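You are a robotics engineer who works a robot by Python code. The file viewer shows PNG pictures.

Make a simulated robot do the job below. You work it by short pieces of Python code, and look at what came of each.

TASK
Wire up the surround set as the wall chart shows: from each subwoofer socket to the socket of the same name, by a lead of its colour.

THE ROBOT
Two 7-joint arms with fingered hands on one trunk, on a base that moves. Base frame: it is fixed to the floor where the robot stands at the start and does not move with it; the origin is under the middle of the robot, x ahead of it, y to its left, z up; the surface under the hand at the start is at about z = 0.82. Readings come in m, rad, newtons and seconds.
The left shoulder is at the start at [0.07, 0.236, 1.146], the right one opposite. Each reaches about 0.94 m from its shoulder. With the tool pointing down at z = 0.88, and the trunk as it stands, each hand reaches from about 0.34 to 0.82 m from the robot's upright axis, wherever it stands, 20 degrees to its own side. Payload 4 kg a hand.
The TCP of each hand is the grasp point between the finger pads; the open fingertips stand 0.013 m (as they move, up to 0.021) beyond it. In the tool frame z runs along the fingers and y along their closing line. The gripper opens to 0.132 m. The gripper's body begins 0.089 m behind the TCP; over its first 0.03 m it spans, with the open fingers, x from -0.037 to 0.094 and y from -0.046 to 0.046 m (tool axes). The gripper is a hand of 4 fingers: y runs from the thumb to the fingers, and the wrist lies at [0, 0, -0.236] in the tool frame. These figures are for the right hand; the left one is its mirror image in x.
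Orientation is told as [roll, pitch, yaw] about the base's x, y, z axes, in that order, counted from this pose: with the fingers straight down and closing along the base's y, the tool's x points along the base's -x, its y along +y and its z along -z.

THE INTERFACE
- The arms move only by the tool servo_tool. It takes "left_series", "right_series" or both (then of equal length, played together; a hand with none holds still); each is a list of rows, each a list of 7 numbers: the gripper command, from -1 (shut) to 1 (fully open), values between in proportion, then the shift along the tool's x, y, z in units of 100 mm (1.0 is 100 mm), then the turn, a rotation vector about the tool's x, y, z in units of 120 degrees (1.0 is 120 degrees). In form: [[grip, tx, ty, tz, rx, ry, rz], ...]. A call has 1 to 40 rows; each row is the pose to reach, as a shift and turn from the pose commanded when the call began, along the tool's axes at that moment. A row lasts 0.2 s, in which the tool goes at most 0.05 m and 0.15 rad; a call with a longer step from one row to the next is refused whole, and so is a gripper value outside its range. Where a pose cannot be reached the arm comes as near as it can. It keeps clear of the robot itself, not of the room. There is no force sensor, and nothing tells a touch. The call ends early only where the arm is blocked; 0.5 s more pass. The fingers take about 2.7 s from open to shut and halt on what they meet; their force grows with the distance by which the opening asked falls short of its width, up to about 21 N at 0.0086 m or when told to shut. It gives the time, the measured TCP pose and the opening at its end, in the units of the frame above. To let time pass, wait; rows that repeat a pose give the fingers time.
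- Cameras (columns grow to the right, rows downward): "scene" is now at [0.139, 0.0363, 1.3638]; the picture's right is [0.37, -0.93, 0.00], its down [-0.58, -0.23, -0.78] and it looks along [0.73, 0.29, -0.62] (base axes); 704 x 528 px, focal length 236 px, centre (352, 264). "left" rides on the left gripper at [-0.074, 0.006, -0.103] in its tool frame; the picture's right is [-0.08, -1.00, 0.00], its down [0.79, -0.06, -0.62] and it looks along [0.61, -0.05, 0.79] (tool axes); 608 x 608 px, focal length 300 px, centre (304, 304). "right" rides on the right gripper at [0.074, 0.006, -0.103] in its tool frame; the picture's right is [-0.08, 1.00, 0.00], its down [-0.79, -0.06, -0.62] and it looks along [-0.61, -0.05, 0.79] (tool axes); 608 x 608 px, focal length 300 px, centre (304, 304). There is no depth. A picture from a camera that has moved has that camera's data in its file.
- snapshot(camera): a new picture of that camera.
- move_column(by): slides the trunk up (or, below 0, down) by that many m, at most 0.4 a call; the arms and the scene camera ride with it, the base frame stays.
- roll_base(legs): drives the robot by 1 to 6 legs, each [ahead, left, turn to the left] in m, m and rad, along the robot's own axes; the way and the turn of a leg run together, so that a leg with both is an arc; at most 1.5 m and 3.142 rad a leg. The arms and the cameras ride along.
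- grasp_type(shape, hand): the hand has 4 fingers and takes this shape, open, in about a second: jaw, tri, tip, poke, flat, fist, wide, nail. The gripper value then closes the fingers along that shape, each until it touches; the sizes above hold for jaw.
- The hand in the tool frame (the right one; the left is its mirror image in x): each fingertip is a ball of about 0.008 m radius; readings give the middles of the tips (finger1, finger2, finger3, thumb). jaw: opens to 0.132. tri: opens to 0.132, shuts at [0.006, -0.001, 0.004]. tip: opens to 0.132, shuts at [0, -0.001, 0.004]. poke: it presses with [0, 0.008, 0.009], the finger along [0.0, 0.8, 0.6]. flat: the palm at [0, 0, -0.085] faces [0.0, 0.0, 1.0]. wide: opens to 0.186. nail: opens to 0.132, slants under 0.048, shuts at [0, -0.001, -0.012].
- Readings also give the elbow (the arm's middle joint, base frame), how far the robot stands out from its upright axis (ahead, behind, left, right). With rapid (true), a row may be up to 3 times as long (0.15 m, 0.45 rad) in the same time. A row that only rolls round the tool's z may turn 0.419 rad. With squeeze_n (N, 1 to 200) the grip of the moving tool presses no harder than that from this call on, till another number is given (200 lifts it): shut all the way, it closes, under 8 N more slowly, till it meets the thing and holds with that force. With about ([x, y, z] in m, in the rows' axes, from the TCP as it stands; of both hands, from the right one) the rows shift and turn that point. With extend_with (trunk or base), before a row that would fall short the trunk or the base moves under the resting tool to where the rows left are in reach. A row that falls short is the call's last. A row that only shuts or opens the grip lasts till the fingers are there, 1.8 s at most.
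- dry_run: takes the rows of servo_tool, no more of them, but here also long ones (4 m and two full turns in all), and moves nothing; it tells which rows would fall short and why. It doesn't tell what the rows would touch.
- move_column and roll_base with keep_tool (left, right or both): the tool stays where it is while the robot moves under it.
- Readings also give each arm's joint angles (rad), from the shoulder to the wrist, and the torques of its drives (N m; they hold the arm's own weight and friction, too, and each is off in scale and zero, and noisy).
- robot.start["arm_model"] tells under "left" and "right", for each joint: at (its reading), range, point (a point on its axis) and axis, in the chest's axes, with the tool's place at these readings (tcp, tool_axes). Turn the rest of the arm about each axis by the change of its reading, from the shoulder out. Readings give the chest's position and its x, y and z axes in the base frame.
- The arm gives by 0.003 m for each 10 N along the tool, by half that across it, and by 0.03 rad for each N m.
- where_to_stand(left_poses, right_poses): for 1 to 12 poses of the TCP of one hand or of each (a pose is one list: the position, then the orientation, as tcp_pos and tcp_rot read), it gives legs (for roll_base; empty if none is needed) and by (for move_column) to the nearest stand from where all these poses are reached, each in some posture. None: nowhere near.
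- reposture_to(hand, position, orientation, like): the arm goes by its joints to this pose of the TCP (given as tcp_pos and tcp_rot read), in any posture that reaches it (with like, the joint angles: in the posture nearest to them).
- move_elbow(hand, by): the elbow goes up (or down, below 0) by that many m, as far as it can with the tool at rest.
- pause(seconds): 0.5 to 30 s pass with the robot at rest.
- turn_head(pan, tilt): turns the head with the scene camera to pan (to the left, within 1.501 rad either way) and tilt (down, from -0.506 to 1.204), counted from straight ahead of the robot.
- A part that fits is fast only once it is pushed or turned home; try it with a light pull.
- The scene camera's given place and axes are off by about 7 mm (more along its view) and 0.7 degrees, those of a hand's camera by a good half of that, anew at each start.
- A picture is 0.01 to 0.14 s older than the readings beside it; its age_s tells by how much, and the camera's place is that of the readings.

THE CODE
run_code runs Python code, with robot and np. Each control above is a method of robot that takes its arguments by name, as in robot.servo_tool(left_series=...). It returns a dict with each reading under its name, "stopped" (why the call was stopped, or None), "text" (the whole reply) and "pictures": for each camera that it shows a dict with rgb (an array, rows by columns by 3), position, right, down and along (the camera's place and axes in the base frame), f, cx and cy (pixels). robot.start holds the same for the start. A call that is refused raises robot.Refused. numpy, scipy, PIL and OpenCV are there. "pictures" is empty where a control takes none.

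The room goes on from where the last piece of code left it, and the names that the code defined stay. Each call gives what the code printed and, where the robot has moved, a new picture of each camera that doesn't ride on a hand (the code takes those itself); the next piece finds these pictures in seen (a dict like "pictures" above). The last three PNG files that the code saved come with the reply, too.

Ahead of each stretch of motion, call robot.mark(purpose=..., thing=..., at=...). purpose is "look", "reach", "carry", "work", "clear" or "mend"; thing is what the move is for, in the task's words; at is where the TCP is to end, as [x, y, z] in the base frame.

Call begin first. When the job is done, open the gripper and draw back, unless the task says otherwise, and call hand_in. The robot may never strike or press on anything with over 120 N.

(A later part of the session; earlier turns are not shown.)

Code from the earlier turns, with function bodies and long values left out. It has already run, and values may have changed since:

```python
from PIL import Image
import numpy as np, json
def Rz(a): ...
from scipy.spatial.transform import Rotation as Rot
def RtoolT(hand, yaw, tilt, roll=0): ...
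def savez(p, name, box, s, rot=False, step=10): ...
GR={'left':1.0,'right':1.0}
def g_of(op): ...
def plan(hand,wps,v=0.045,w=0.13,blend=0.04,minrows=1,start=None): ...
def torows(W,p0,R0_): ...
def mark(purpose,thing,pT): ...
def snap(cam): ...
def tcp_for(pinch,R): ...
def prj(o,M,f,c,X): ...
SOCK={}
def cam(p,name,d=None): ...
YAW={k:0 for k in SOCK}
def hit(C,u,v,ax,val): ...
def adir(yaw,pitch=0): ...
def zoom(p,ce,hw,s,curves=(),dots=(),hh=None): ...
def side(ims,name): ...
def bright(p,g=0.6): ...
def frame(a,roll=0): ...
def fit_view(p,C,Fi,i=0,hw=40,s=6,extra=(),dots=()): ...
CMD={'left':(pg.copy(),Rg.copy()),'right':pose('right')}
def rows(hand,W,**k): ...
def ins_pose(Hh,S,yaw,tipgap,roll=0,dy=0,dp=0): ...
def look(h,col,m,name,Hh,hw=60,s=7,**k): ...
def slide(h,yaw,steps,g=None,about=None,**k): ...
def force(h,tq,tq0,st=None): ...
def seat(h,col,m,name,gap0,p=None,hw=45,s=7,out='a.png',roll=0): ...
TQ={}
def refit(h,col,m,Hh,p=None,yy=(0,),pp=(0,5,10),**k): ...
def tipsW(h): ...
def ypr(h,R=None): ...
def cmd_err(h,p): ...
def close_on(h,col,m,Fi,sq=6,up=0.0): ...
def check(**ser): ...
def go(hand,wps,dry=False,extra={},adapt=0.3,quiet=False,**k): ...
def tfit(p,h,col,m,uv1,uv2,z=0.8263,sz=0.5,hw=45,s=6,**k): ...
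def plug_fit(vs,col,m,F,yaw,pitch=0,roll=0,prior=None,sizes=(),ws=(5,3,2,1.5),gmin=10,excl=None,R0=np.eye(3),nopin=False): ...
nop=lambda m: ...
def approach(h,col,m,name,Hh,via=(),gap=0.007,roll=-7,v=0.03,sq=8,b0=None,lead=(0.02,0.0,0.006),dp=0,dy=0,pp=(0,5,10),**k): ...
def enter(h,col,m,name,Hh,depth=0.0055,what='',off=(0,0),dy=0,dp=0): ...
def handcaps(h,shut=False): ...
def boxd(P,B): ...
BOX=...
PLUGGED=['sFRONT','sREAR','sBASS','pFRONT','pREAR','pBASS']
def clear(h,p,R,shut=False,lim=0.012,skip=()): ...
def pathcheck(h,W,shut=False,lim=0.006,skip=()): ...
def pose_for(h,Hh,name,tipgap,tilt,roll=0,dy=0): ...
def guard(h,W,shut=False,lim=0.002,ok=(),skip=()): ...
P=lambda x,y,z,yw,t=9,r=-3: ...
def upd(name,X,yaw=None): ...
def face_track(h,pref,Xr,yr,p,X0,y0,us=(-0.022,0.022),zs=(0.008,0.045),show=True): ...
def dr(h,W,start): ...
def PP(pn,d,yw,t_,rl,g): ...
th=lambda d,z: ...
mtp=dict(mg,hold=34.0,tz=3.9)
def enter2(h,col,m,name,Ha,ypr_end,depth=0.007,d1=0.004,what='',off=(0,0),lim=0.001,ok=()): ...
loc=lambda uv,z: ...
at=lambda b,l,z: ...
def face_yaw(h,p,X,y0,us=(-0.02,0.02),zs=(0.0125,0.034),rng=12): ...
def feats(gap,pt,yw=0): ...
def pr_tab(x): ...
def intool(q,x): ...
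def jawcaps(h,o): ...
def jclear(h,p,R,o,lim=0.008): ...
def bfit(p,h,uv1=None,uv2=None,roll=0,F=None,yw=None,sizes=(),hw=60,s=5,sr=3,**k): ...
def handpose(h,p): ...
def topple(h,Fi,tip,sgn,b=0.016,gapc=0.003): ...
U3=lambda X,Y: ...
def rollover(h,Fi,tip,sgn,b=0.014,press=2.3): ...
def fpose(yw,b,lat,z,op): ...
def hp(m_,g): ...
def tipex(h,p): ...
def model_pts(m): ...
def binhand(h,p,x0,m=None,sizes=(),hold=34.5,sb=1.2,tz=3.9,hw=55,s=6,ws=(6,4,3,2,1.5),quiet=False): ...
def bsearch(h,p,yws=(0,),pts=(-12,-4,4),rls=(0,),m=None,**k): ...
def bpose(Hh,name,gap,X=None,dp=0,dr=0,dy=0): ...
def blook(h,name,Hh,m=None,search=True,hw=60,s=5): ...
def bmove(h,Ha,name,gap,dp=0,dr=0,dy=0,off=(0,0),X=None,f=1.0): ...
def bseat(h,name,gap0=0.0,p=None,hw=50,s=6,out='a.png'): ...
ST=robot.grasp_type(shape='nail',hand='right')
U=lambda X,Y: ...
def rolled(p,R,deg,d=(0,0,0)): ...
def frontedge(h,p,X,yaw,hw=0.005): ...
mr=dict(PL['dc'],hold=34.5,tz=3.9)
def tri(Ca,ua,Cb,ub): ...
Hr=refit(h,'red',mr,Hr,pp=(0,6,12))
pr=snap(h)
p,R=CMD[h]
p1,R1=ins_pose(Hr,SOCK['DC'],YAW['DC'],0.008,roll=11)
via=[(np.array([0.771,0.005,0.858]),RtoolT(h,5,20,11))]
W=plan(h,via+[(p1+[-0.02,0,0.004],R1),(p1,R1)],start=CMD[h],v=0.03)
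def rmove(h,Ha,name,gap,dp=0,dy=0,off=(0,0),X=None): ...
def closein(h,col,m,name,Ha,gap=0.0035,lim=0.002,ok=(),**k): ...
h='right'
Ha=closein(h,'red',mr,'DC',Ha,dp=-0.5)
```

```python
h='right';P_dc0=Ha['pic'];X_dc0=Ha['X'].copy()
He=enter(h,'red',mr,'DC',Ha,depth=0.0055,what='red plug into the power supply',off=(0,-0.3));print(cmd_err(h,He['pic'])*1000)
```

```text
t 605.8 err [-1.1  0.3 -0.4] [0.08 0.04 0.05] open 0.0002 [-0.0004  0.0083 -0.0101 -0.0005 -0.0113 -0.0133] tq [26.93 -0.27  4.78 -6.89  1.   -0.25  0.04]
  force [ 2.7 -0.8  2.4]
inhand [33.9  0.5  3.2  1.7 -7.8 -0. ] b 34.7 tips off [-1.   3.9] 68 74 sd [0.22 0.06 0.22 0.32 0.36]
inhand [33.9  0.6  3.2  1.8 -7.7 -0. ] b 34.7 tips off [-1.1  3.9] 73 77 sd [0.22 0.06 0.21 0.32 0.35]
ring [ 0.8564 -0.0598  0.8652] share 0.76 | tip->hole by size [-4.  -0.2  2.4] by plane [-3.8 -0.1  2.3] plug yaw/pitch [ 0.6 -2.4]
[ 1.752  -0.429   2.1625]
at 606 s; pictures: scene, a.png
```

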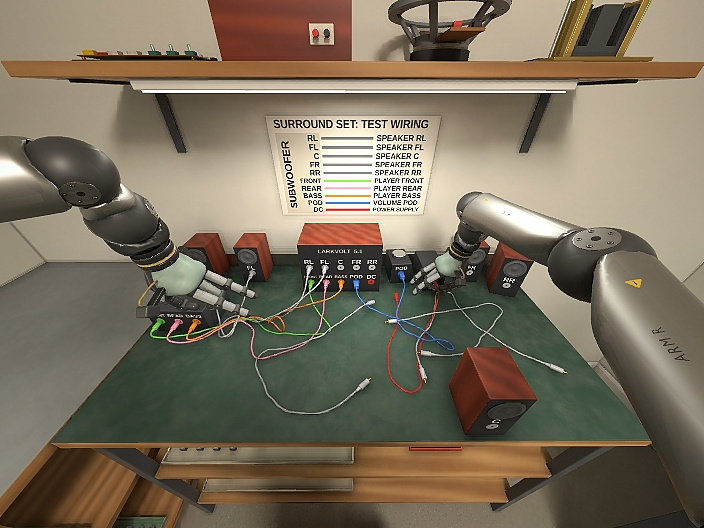

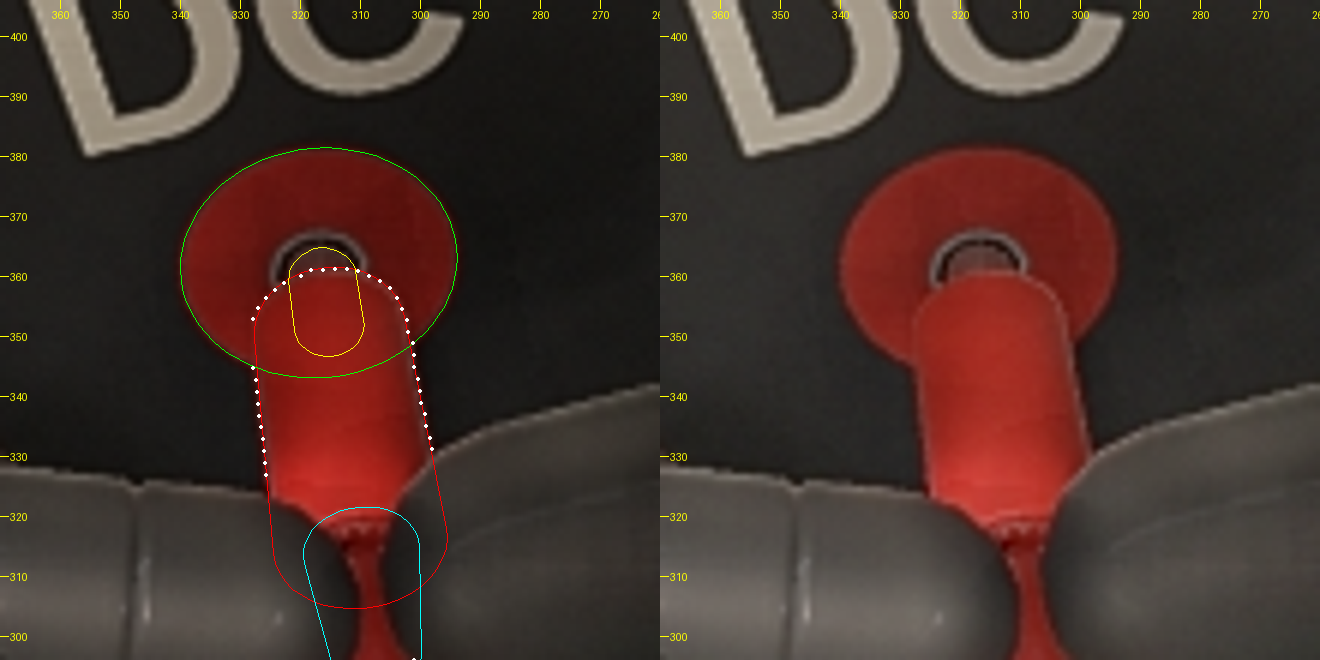

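```python
h='right';mr['hold']=32.8
slide(h,YAW['DC'],[(12*(i+1)/5,0,0) for i in range(5)],squeeze_n=200);print(force(h,ST[h+'_joint torques'],TQ[h]))
pr=snap(h);X,yw=face_track(h,P_dc0,X_dc0,1.35,pr,X_dc0+[0.006,0,0],1.35,us=(-0.025,0.025),zs=(0.013,0.04),show=False);upd('DC',X,yw)
S_=seat(h,'red',mr,'DC',0.004,p=pr);print(cmd_err(h,pr)*1000)
```

```text
t 607.3 err [-1.7  0.2 -0.4] [-0.03  0.15 -0.02] open 0.0002 [-0.0004  0.0083 -0.0101  0.0002 -0.0111 -0.0116] tq [28.96 -0.01  3.71 -8.54  1.72 -0.46  0.1 ]
[ 5.6 -1.4  5.3]
face [ 0.8657 -0.0589  0.8655] yaw 1.3 rms 0.10
gap 4.9 mm yaw/pitch [0.8 0.2] 80 81 ring moved [ 0.3 -0.  -0.1] share 0.74 tips [-36.7  -1.8   2.4]
[ 1.612  -1.0256  1.5879]
at 607 s; pictures: scene, a.png
```

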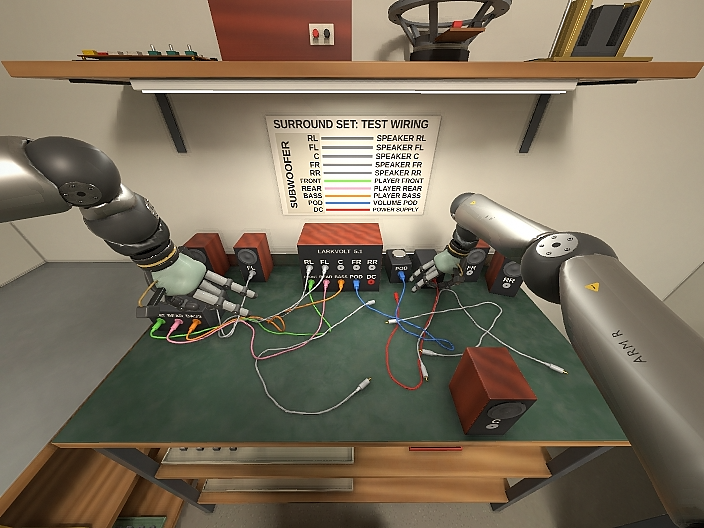

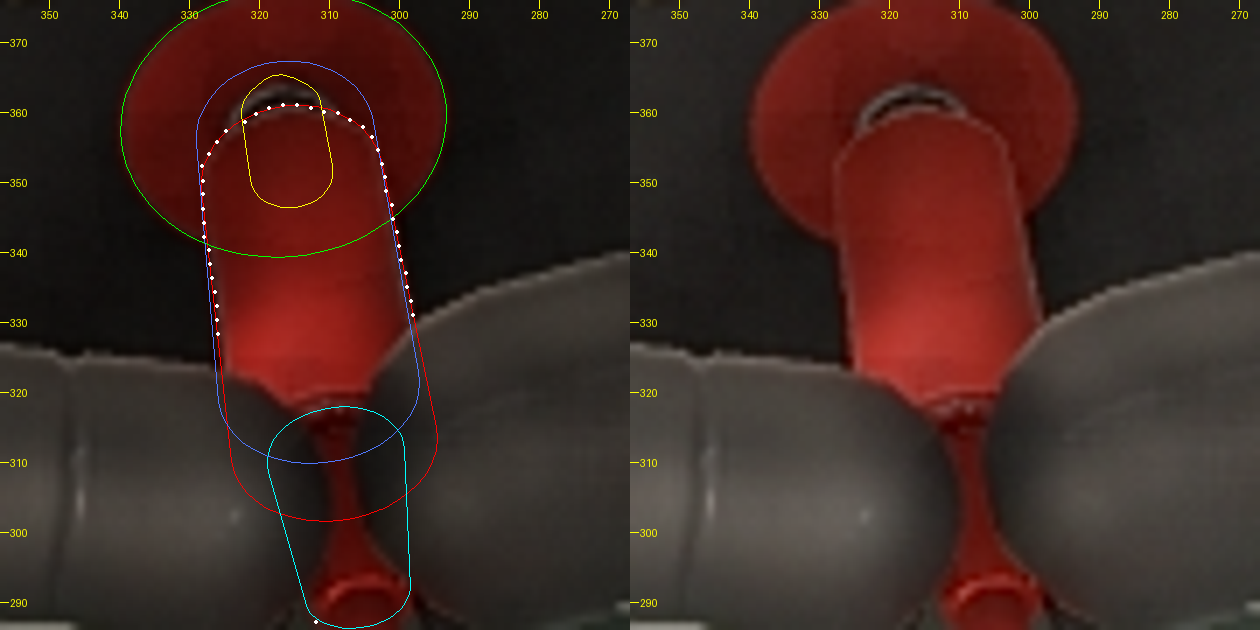

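```python
h='right'
W_=[(15*(i+1)/6,0,0.25*(i+1)) for i in range(6)];p,R=CMD[h];print(clear(h,p+[0.018,0,0],R,True,0.012,skip=('DC',)))
slide(h,YAW['DC'],W_,squeeze_n=200);print(force(h,ST[h+'_joint torques'],TQ[h]))
pr=snap(h);X,yw=face_track(h,P_dc0,X_dc0,1.35,pr,SOCK['DC']+[0.007,0,0],1.35,us=(-0.025,0.025),zs=(0.013,0.04),show=False);upd('DC',X,yw)
S_=seat(h,'red',mr,'DC',0.002,p=pr);print(cmd_err(h,pr)*1000)
```

```text
['thumb-DCb 0', 'f2-DCb -0', 'front-DCb 8']
t 609.0 err [-4.6  0.2 -2.7] [0.15 0.32 0.17] open 0.0002 [-0.0004  0.0083 -0.0101 -0.0002 -0.0099 -0.012 ] tq [ 31.93   0.86   1.79 -12.69   2.53  -2.1    0.06]
[12.9 -5.   8.5]
face [ 0.8722 -0.0563  0.8661] yaw -0.0 rms 0.16
gap -0.1 mm yaw/pitch [3.1 0.4] 64 64 ring moved [0.6 0.1 0.2] share 0.75 tips [-30.8  -2.4   2.7]
[ 4.545  -3.1339  2.4935]
at 609 s; pictures: scene, a.png
```

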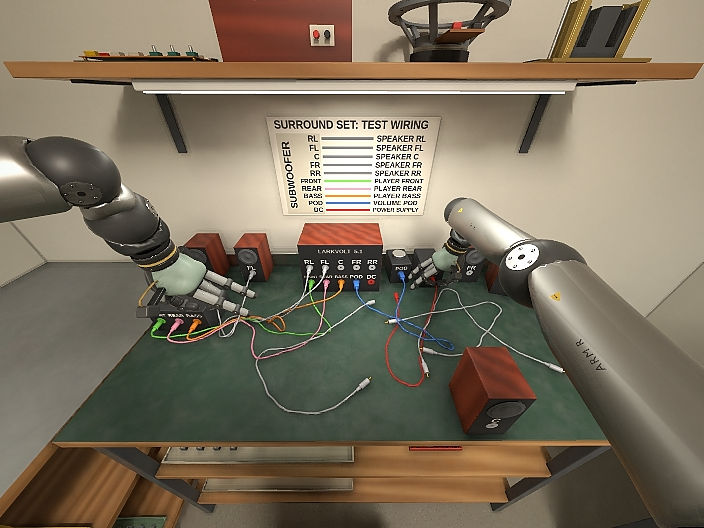

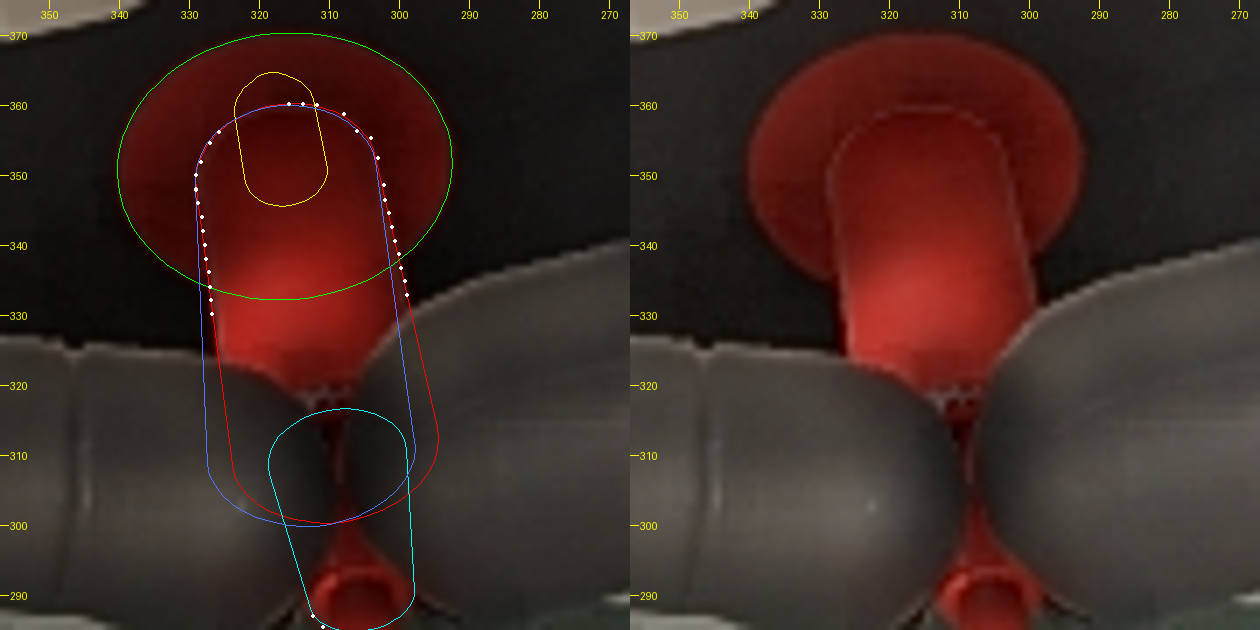

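```python
h='right';slide(h,0,[(0.8,1.3,0.5),(2,2.6,1.0)],squeeze_n=200);print(force(h,ST[h+'_joint torques'],TQ[h]))
S_=seat(h,'red',mr,'DC',0.0,out='a.png');e=cmd_err(h,S_['pic']);print(e*1000)
BOX['DCb']=((0.873,-0.0563),0,0.128,0.074,0.906)
```

```text
t 609.7 err [-5.6 -0.3 -3.7] [-0.02  0.44 -0.13] open 0.0002 [-0.0004  0.0083 -0.0101 -0.0002 -0.0099 -0.012 ] tq [ 33.72  -0.95   3.33 -13.57   3.67  -2.46   0.01]
[19.  -2.7  8.4]
gap -0.3 mm yaw/pitch [1.1 0. ] 49 50 ring moved [-0.5 -0.3  1.7] share 0.75 tips [-31.6  -1.6   3.5]
[ 7.3729 -1.1054  2.0863]
at 610 s; pictures: scene, a.png
```

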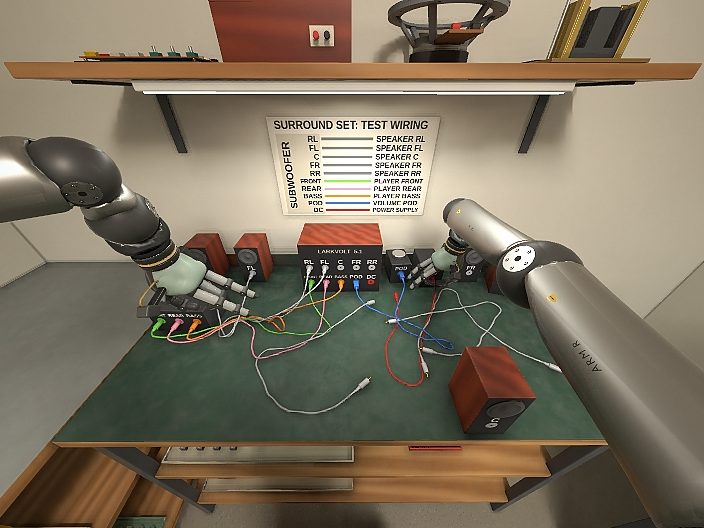

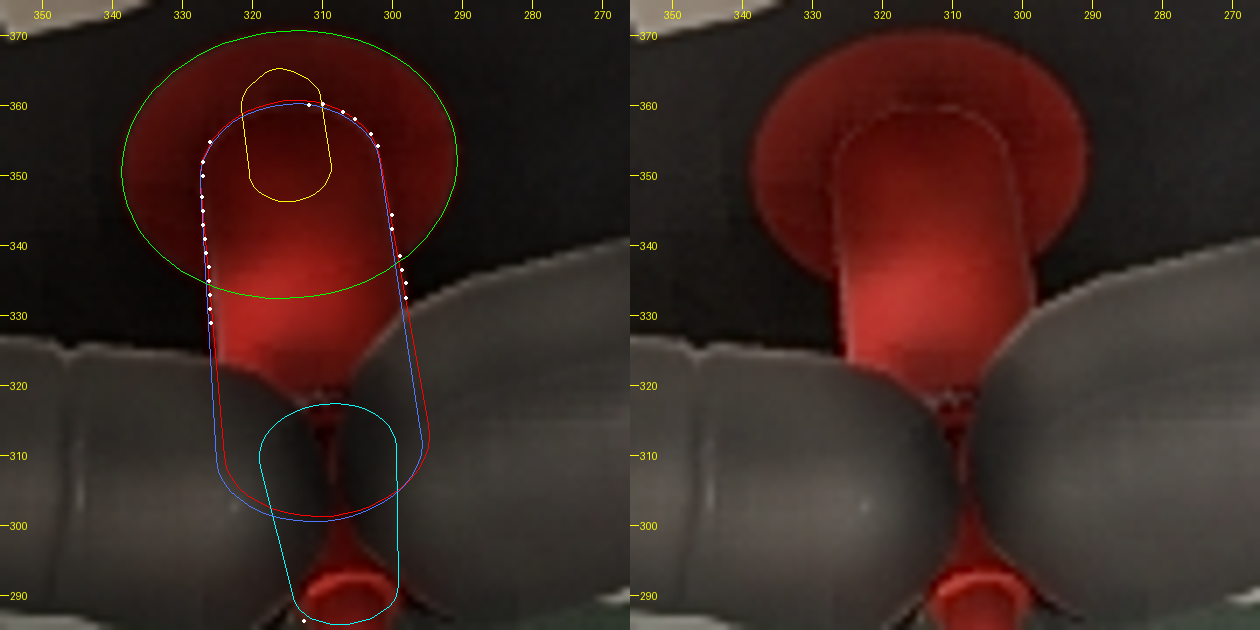

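```python
h='right';p,R=CMD[h];q=p+[-0.0088,0,-0.0032]
mark('work','light pull on the plug in the power supply',q)
rows(h,[(p+[-0.004,0,-0.0018],R,-1),(q,R,-1)]);print('pull',force(h,ST[h+'_joint torques'],TQ[h]))
print(clear(h,q,R,False,0.012));mark('clear','plug in the power supply',q+[-0.03,0,0.04])
rows(h,[(q,R,g_of(0.014)),(q+[-0.004,0,0.014],R,g_of(0.014))])
S_=seat(h,'red',mr,'DC',0.0,out='b.png');PLUGGED.append('DC');upd('DC',S_['Xu'],0)
Rh=RtoolT(h,22,20,10);pg=tcp_for([0.76,0.085,0.895],Rh)
wps=[(CMD[h][0]+[-0.03,0.005,0.035],R,None),(pg,Rh,g_of(0.012))]
W=plan(h,wps,start=CMD[h],v=0.035,blend=0.02);guard(h,W)
mark('reach','red lead, other plug',pg);go(h,wps,v=0.035,blend=0.02)
pr=snap(h);Image.fromarray(bright(pr,0.7)['rgb']).rotate(180).resize((1216,1216),Image.BICUBIC).save('a.png')
```

```text
t 610.3 err [ 1.2 -0.5 -1.3] [-0.09 -0.07 -0.02] open 0.0002 [-0.0004  0.0083 -0.0101  0.0003 -0.0098 -0.0129] tq [26.91  0.29  2.76 -6.95  0.48 -0.11 -0.01]
pull [ 0.3 -1.6  4.3]
[]
t 611.8 err [ 1.6  1.4 -0.8] [-0.09 -0.07  0.09] open 0.0148 [-0.0001  0.0157 -0.0108 -0.0005 -0.0164 -0.0137] tq [26.12  0.26  2.09 -7.24  0.19  0.16  0.12]
gap 0.6 mm yaw/pitch [0.2 0.3] 102 109 ring moved [-0.8  0.1  1.7] share 0.74 tips [-37.5  -1.   18.8]
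right t 614.4 p [0.7625 0.0899 0.8845] open 0.013 q [ 1.8   0.57 -1.87  1.47 -1.02  0.17  0.6 ] elb [ 0.46 -0.18  1.21] stopped None
  err [ 0.1 -0.1 -0.6] [-0.03 -0.16  0.02] tq [22.05  0.8   9.15 -3.02  0.64 -0.16  0.03]
at 614 s; pictures: scene, b.png, a.png
```

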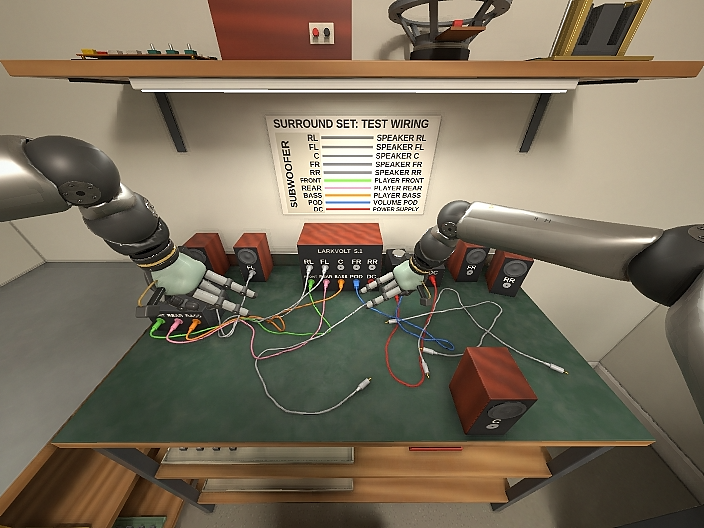

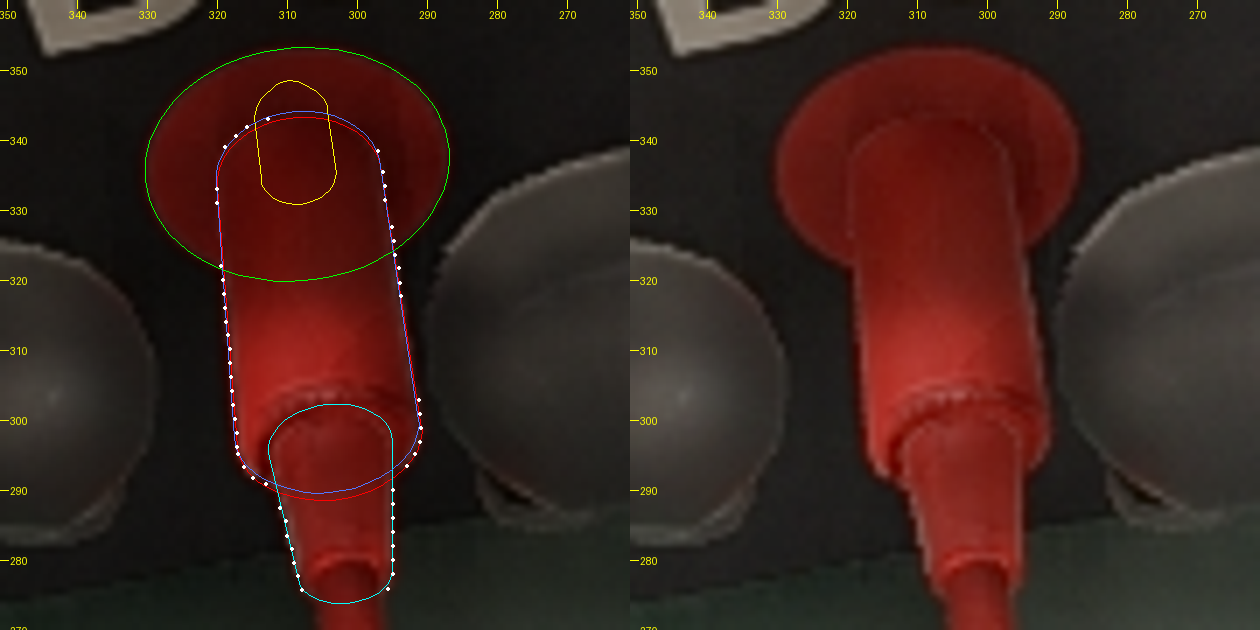

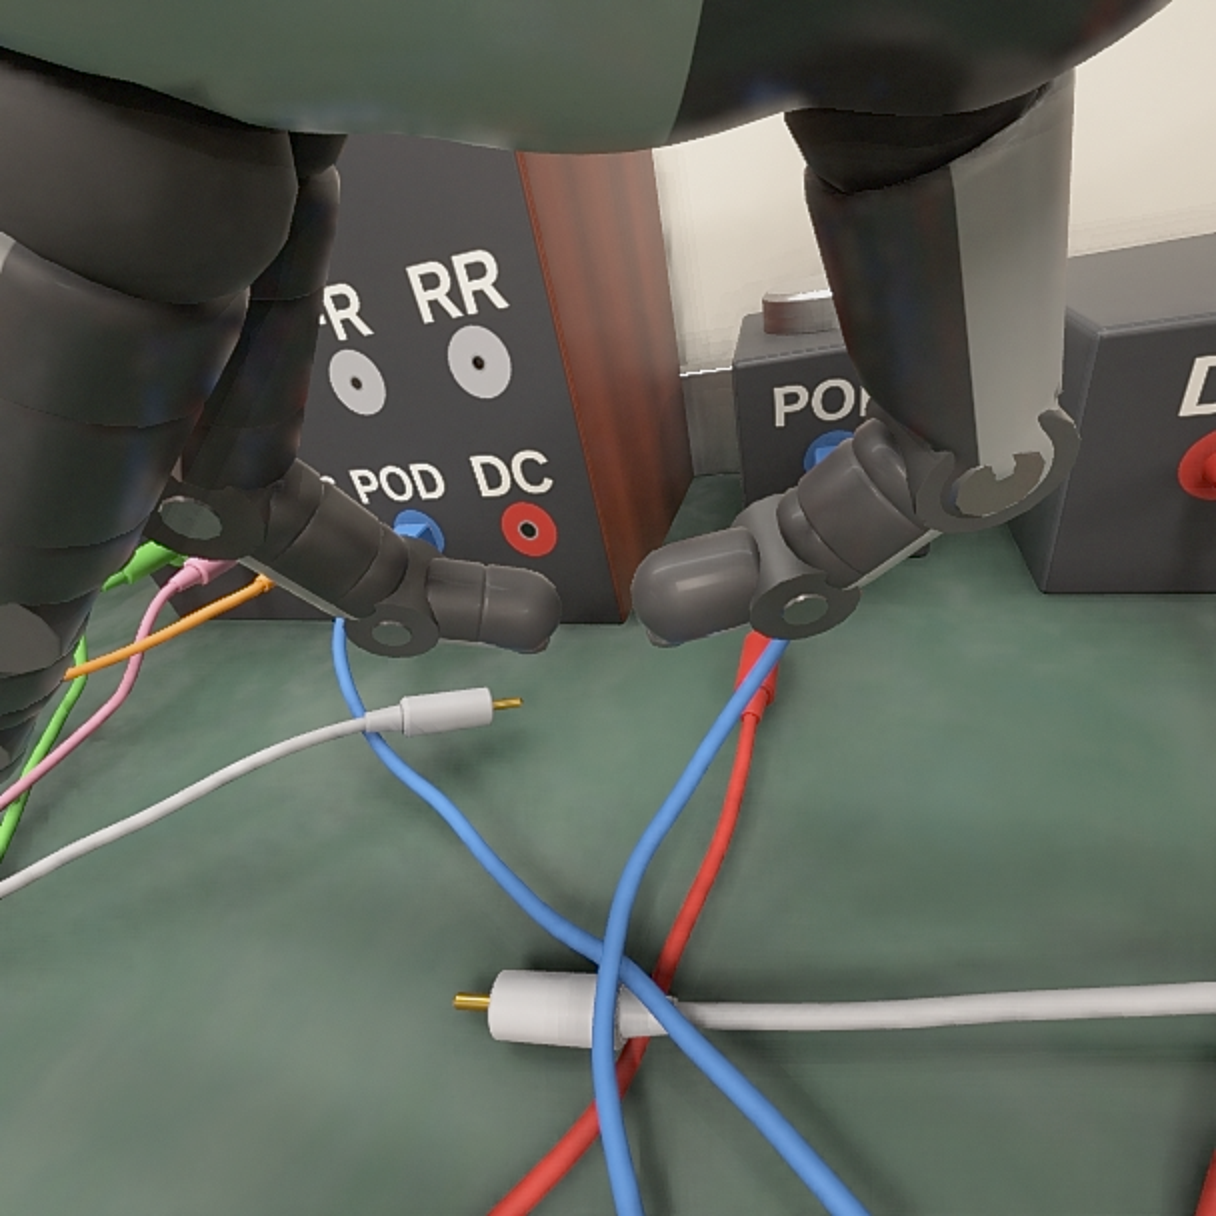

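```python
h='right';C=cam(pr,h)
for q,z in [((757,686),0.826),((751,714),0.826),((742,770),0.823),((720,850),0.822),((668,975),0.822)]: print(q,hit(C,*U(*q),2,z))
print([prj(*C,np.array(q))[0].round(0) for q in [(0.813,0.054,0.856),(0.791,0.063,0.857),(0.774,0.071,0.853)]],U(780,645),U(740,700),U(690,780))
ps=snap('scene');Cs=cam(ps,'scene')
side([zoom(bright(pr,0.7),U(745,700),60,5),savez(ps,'b.png',(360,265,435,340),8)],'a.png')
G3=tfit(pr,h,'grey',mtp,U(492,705),U(405,716),z=0.835,sz=10);G4=tfit(pr,h,'grey',mtp,U(492,1003),U(620,1012),z=0.83,sz=10);side([G3['im'],G4['im']],'b.png')
```

```text
(757, 686) [0.8154 0.0686 0.826 ]
(751, 714) [0.8028 0.069  0.826 ]
(742, 770) [0.7837 0.0695 0.823 ]
(720, 850) [0.7587 0.0718 0.822 ]
(668, 975) [0.7276 0.0779 0.822 ]
[array([207., 302.]), array([227., 279.]), array([248., 251.])] (218.0, 285.5) (238.0, 258.0) (263.0, 218.0)
grey [788.7 149.3 835.6 -71.   -3.2  -0. ] 142 160
grey [712.8 109.4 826.7  98.3  -2.7  -0. ] 227 253
at 614 s; pictures: a.png, b.png
```

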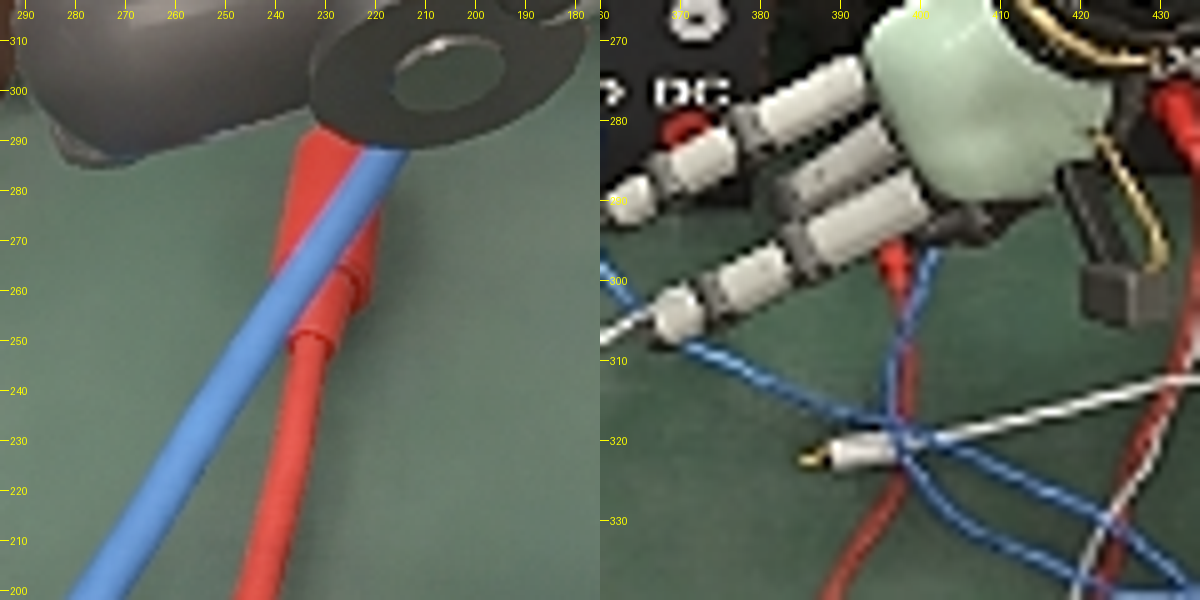

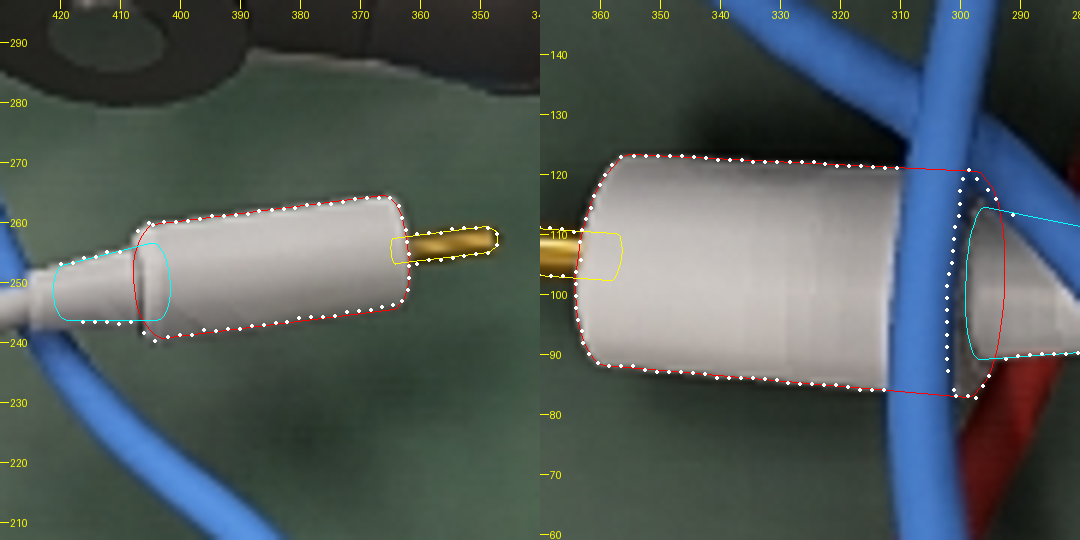

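```python
h='right';Rh=RtoolT(h,2,22,12);pg=tcp_for([0.8045,0.086,0.848],Rh)
wps=[(pg+[-0.006,0.003,0.03],Rh,g_of(0.012)),(pg,Rh,g_of(0.012))]
W=plan(h,wps,start=CMD[h],v=0.018,blend=0.01);guard(h,W);print(clear(h,pg,Rh,False,0.015))
mark('reach','red lead, other plug',pg+[0,-0.017,-0.018]);go(h,wps,v=0.018,blend=0.01,adapt=0)
pr=snap(h);tips,ex_=tipex(h,pr);print(tips)
Fi=plug_fit([(pr,cam(pr,h))],'red',mr,np.array([0.8405,0.068,0.826]),0,prior=lambda x:[(x[2]-826)/0.5,x[4]/2],excl=ex_,ws=(8,6,4,3,2,1.5));print(Fi['x'].round(1),Fi['n'],Fi['N']);Fi['pic']=pr;R1b=Fi
side([fit_view(pr,cam(pr,h),Fi,0,60,5),zoom(bright(pr,0.7),(304,300),150,2)],'a.png')
```

```text
['front-sPOD 10']
right t 616.2 p [0.8097 0.0915 0.8386] open 0.013 q [ 1.68  0.49 -1.85  1.33 -0.96 -0.    0.87] elb [ 0.48 -0.15  1.18] stopped None
  err [0.9 1.3 0.2] [0.15 0.17 0.09] tq [23.11  1.33  8.49 -2.79  0.63 -0.18  0.01]
[[0.8039 0.1042 0.8517]
 [0.8039 0.0734 0.8472]]
[836.7  67.4 826.1  -0.6  -0.2  -0. ] 48 58
at 616 s; pictures: scene, a.png
```

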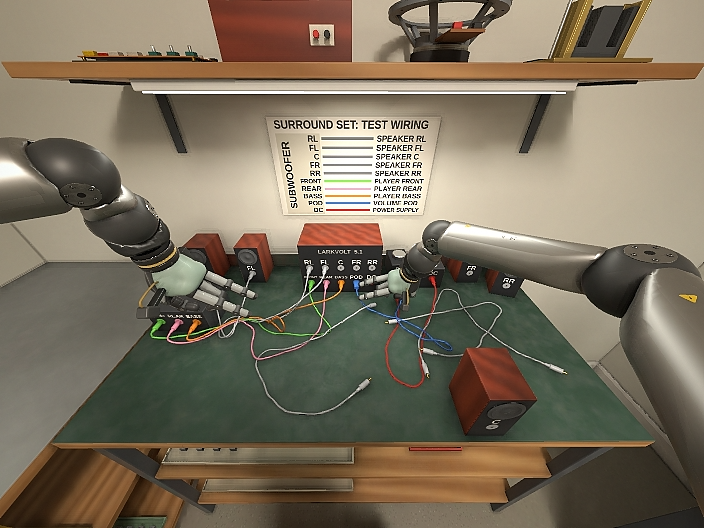

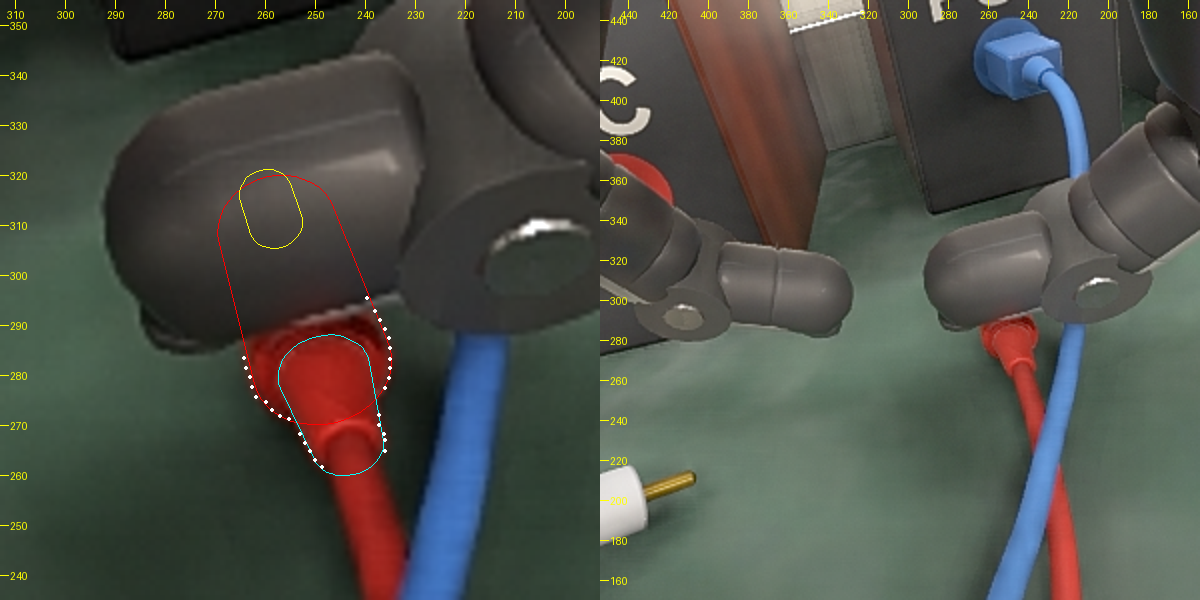

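```python
h='right';p,R=CMD[h];mid=tips.mean(0);d=np.array([0.8028,0.0676,0.8297])-mid;print(d*1000)
W=[(p+[d[0],d[1]*0.35,-0.002],R,GR[h]),(p+[d[0],d[1]*0.75,-0.005],R,GR[h]),(p+[d[0],d[1],-0.009],R,GR[h]),(p+[d[0],d[1],d[2]+0.004],R,GR[h]),(p+d,R,GR[h])]
rows(h,W)
pr=snap(h);tips,ex_=tipex(h,pr);print(tips)
Fi=plug_fit([(pr,cam(pr,h))],'red',mr,np.array([0.838,0.0674,0.826]),0,prior=lambda x:[(x[2]-826)/0.5,x[4]/2],excl=ex_,ws=(6,4,3,2,1.5));print(Fi['x'].round(1),Fi['n'],Fi['N'],(frame(Fi['R'][:,0]).T@(tips-Fi['F']).T).T*1000);Fi['pic']=pr;R1b=Fi
side([fit_view(pr,cam(pr,h),Fi,0,60,5),zoom(bright(pr,0.7),(304,300),150,2)],'a.png')
```

```text
[ -1.1222 -21.201  -19.7663]
t 618.1 err [ 1.3 -1.3  2.1] [-0.02 -0.05 -0.09] open 0.0122 [-0.0005  0.0151 -0.0103  0.0001 -0.0152 -0.0127] tq [18.42 -0.26  6.16 -1.81  0.1   0.34  0.09]
[[0.8041 0.083  0.8355]
 [0.8037 0.0529 0.8313]]
[838.9  69.2 826.2   0.1  -0.2  -0. ] 63 99 [[-34.8438  13.9155   9.2336]
 [-35.2251 -16.1809   4.9589]]
at 618 s; pictures: scene, a.png
```

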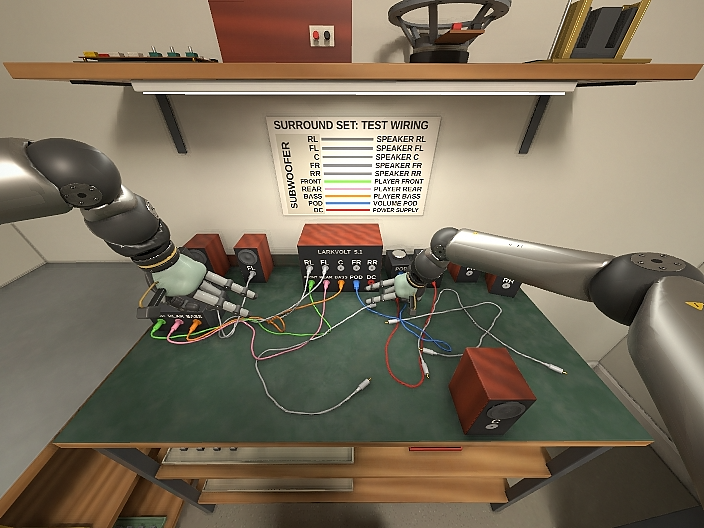

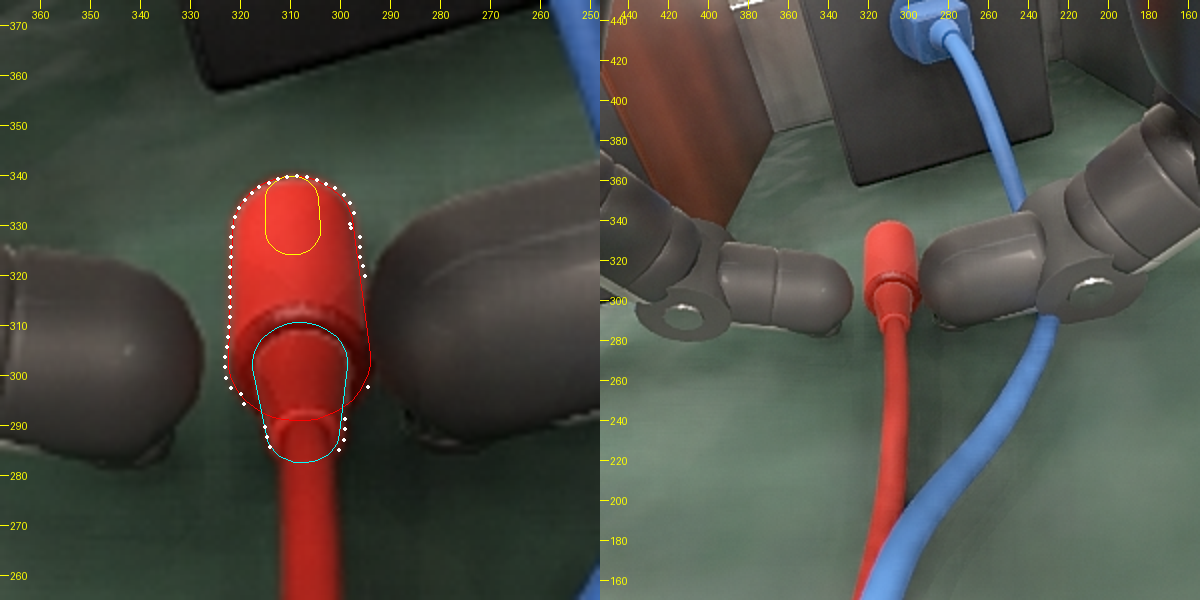

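```python
h='right';p,R=CMD[h];pw,Rw=handpose(h,pr);tm=Rw.T@(tips.mean(0)-pw);Rn=RtoolT(h,2,18.5,6.5)
c=p+R@tm+[-0.0003,0.001,-0.0008]
rows(h,[(c-Rn@tm,Rn,GR[h]),(c-Rn@tm,Rn,GR[h])]);print(tipsW(h))
Hr=close_on(h,'red',dict(mr,hold=34),R1b,sq=7);print(tipsW(h))
```

```text
t 619.1 err [0.5 1.9 2.1] [ 0.02 -0.13 -0.01] open 0.0127 [-0.0005  0.0151 -0.0103  0.0001 -0.0159 -0.013 ] tq [20.26  0.56  5.78 -2.36 -0.38  0.08  0.15]
[[0.7788 0.1712 0.8352]
 [0.8039 0.0847 0.8311]
 [0.8211 0.1715 0.8508]
 [0.8036 0.0536 0.8299]]
t 620.6 err [0.1 1.7 1.7] [ 0.02 -0.13 -0.01] open 0.0021 [ 0.0004  0.007  -0.0111  0.     -0.0123 -0.0125] tq [20.35  1.28  6.91 -2.29  0.02  0.02  0.04]
inhand [ 31.6  -2.1  -0.7  -0.  -15.    0. ] b 33.6 tips off [-0.6  3.9] 62 66 sd [0.2  0.04 0.2  0.26 0.29]
[[0.78   0.1625 0.8262]
 [0.8027 0.0764 0.8302]
 [0.8249 0.1591 0.8383]
 [0.8034 0.057  0.8295]]
at 621 s; pictures: scene, a.png
```

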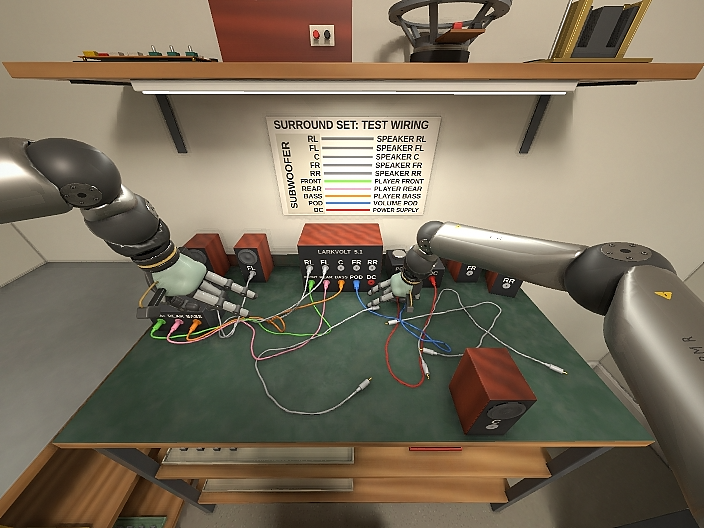

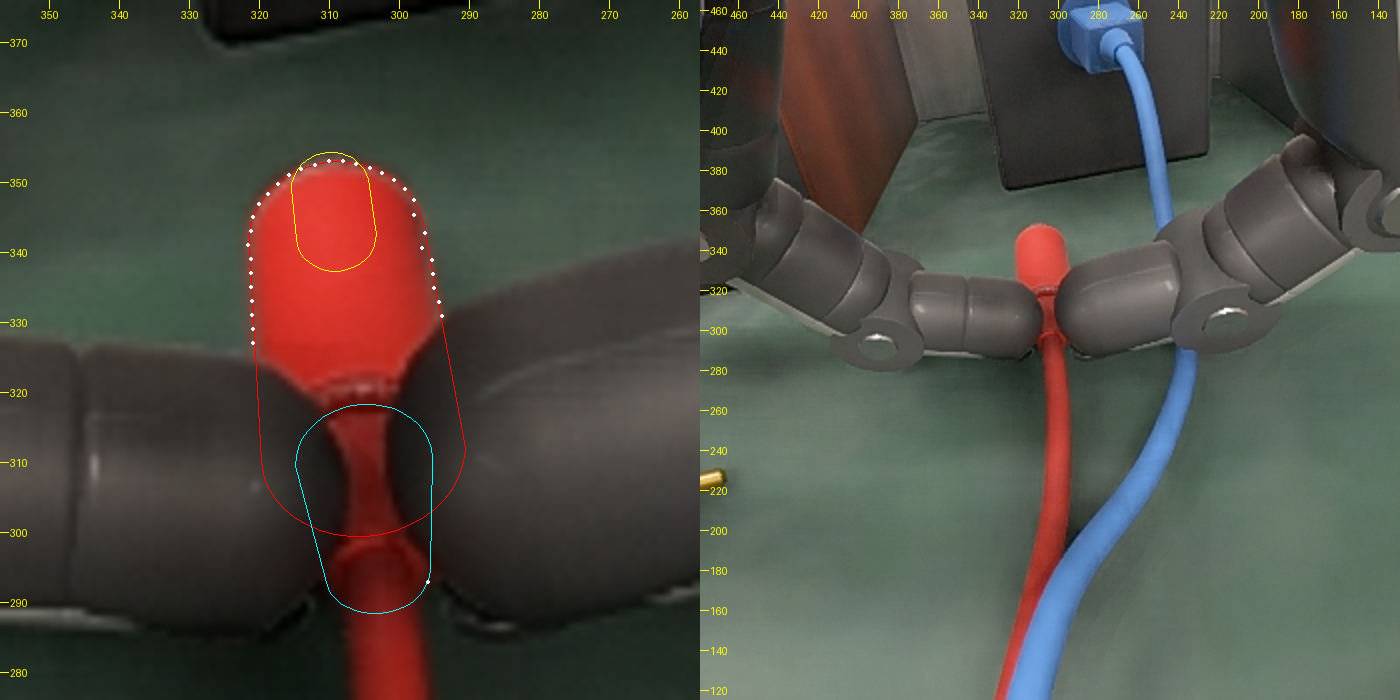

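```python
h='right';p,R=CMD[h];mr['hold']=33.3
p1,R1=ins_pose(Hr,SOCK['sDC'],0,0.010,roll=12,dp=-5,dy=2);print(p1,ypr(h,R1),SOCK['sDC'])
wps=[(p+[-0.012,0.008,0.042],RtoolT(h,2,16,11),-1),(p1+[-0.008,-0.03,0.006],R1,-1),(p1,R1,-1)]
W=[(p+[0,0,0.005],R,-1),(p+[-0.002,0.001,0.013],R,-1)];W+=plan(h,wps,start=W[-1][:2],v=0.025,blend=0.015)
guard(h,W[2:],True);check(right_series=torows(W,*CMD[h]));print(len(W))
mark('carry','red lead to the subwoofer DC socket',p1);rows(h,W,squeeze_n=200)
Ha=look(h,'red',mr,'sDC',refit(h,'red',mr,Hr,pp=(0,6,12,18)),ws=(3,2,1.5))
Image.fromarray(bright(Ha['pic'],0.7)['rgb']).rotate(180).resize((912,912),Image.BICUBIC).save('b.png')
```

```text
[0.801  0.1549 0.8614] [ 1.   9.9 11.9] [0.8513 0.1528 0.8648]
9
t 623.3 err [-1.   0.3  1.2] [ 0.09 -0.05 -0.25] open 0.0003 [-0.0006  0.0059 -0.0114 -0.0004 -0.0108 -0.0131] tq [25.07  1.    7.44 -3.96  0.48  0.06  0.03]
inhand [33.8 -0.8 12.4  1.8  7.   0. ] b 33.7 tips off [-0.6  3.9] 92 94 sd [0.25 0.05 0.24 0.24 0.5 ]
inhand [33.8 -0.8 12.4  1.7  7.   0. ] b 33.7 tips off [-0.6  3.9] 92 94 sd [0.25 0.05 0.24 0.24 0.5 ]
ring [0.8501 0.154  0.8657] share 0.60 | tip->hole by size [  9.9   0.7 -16. ] by plane [ 11.    0.8 -16.7] plug yaw/pitch [-1.1 16.8]
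at 624 s; pictures: scene, a.png, b.png
```

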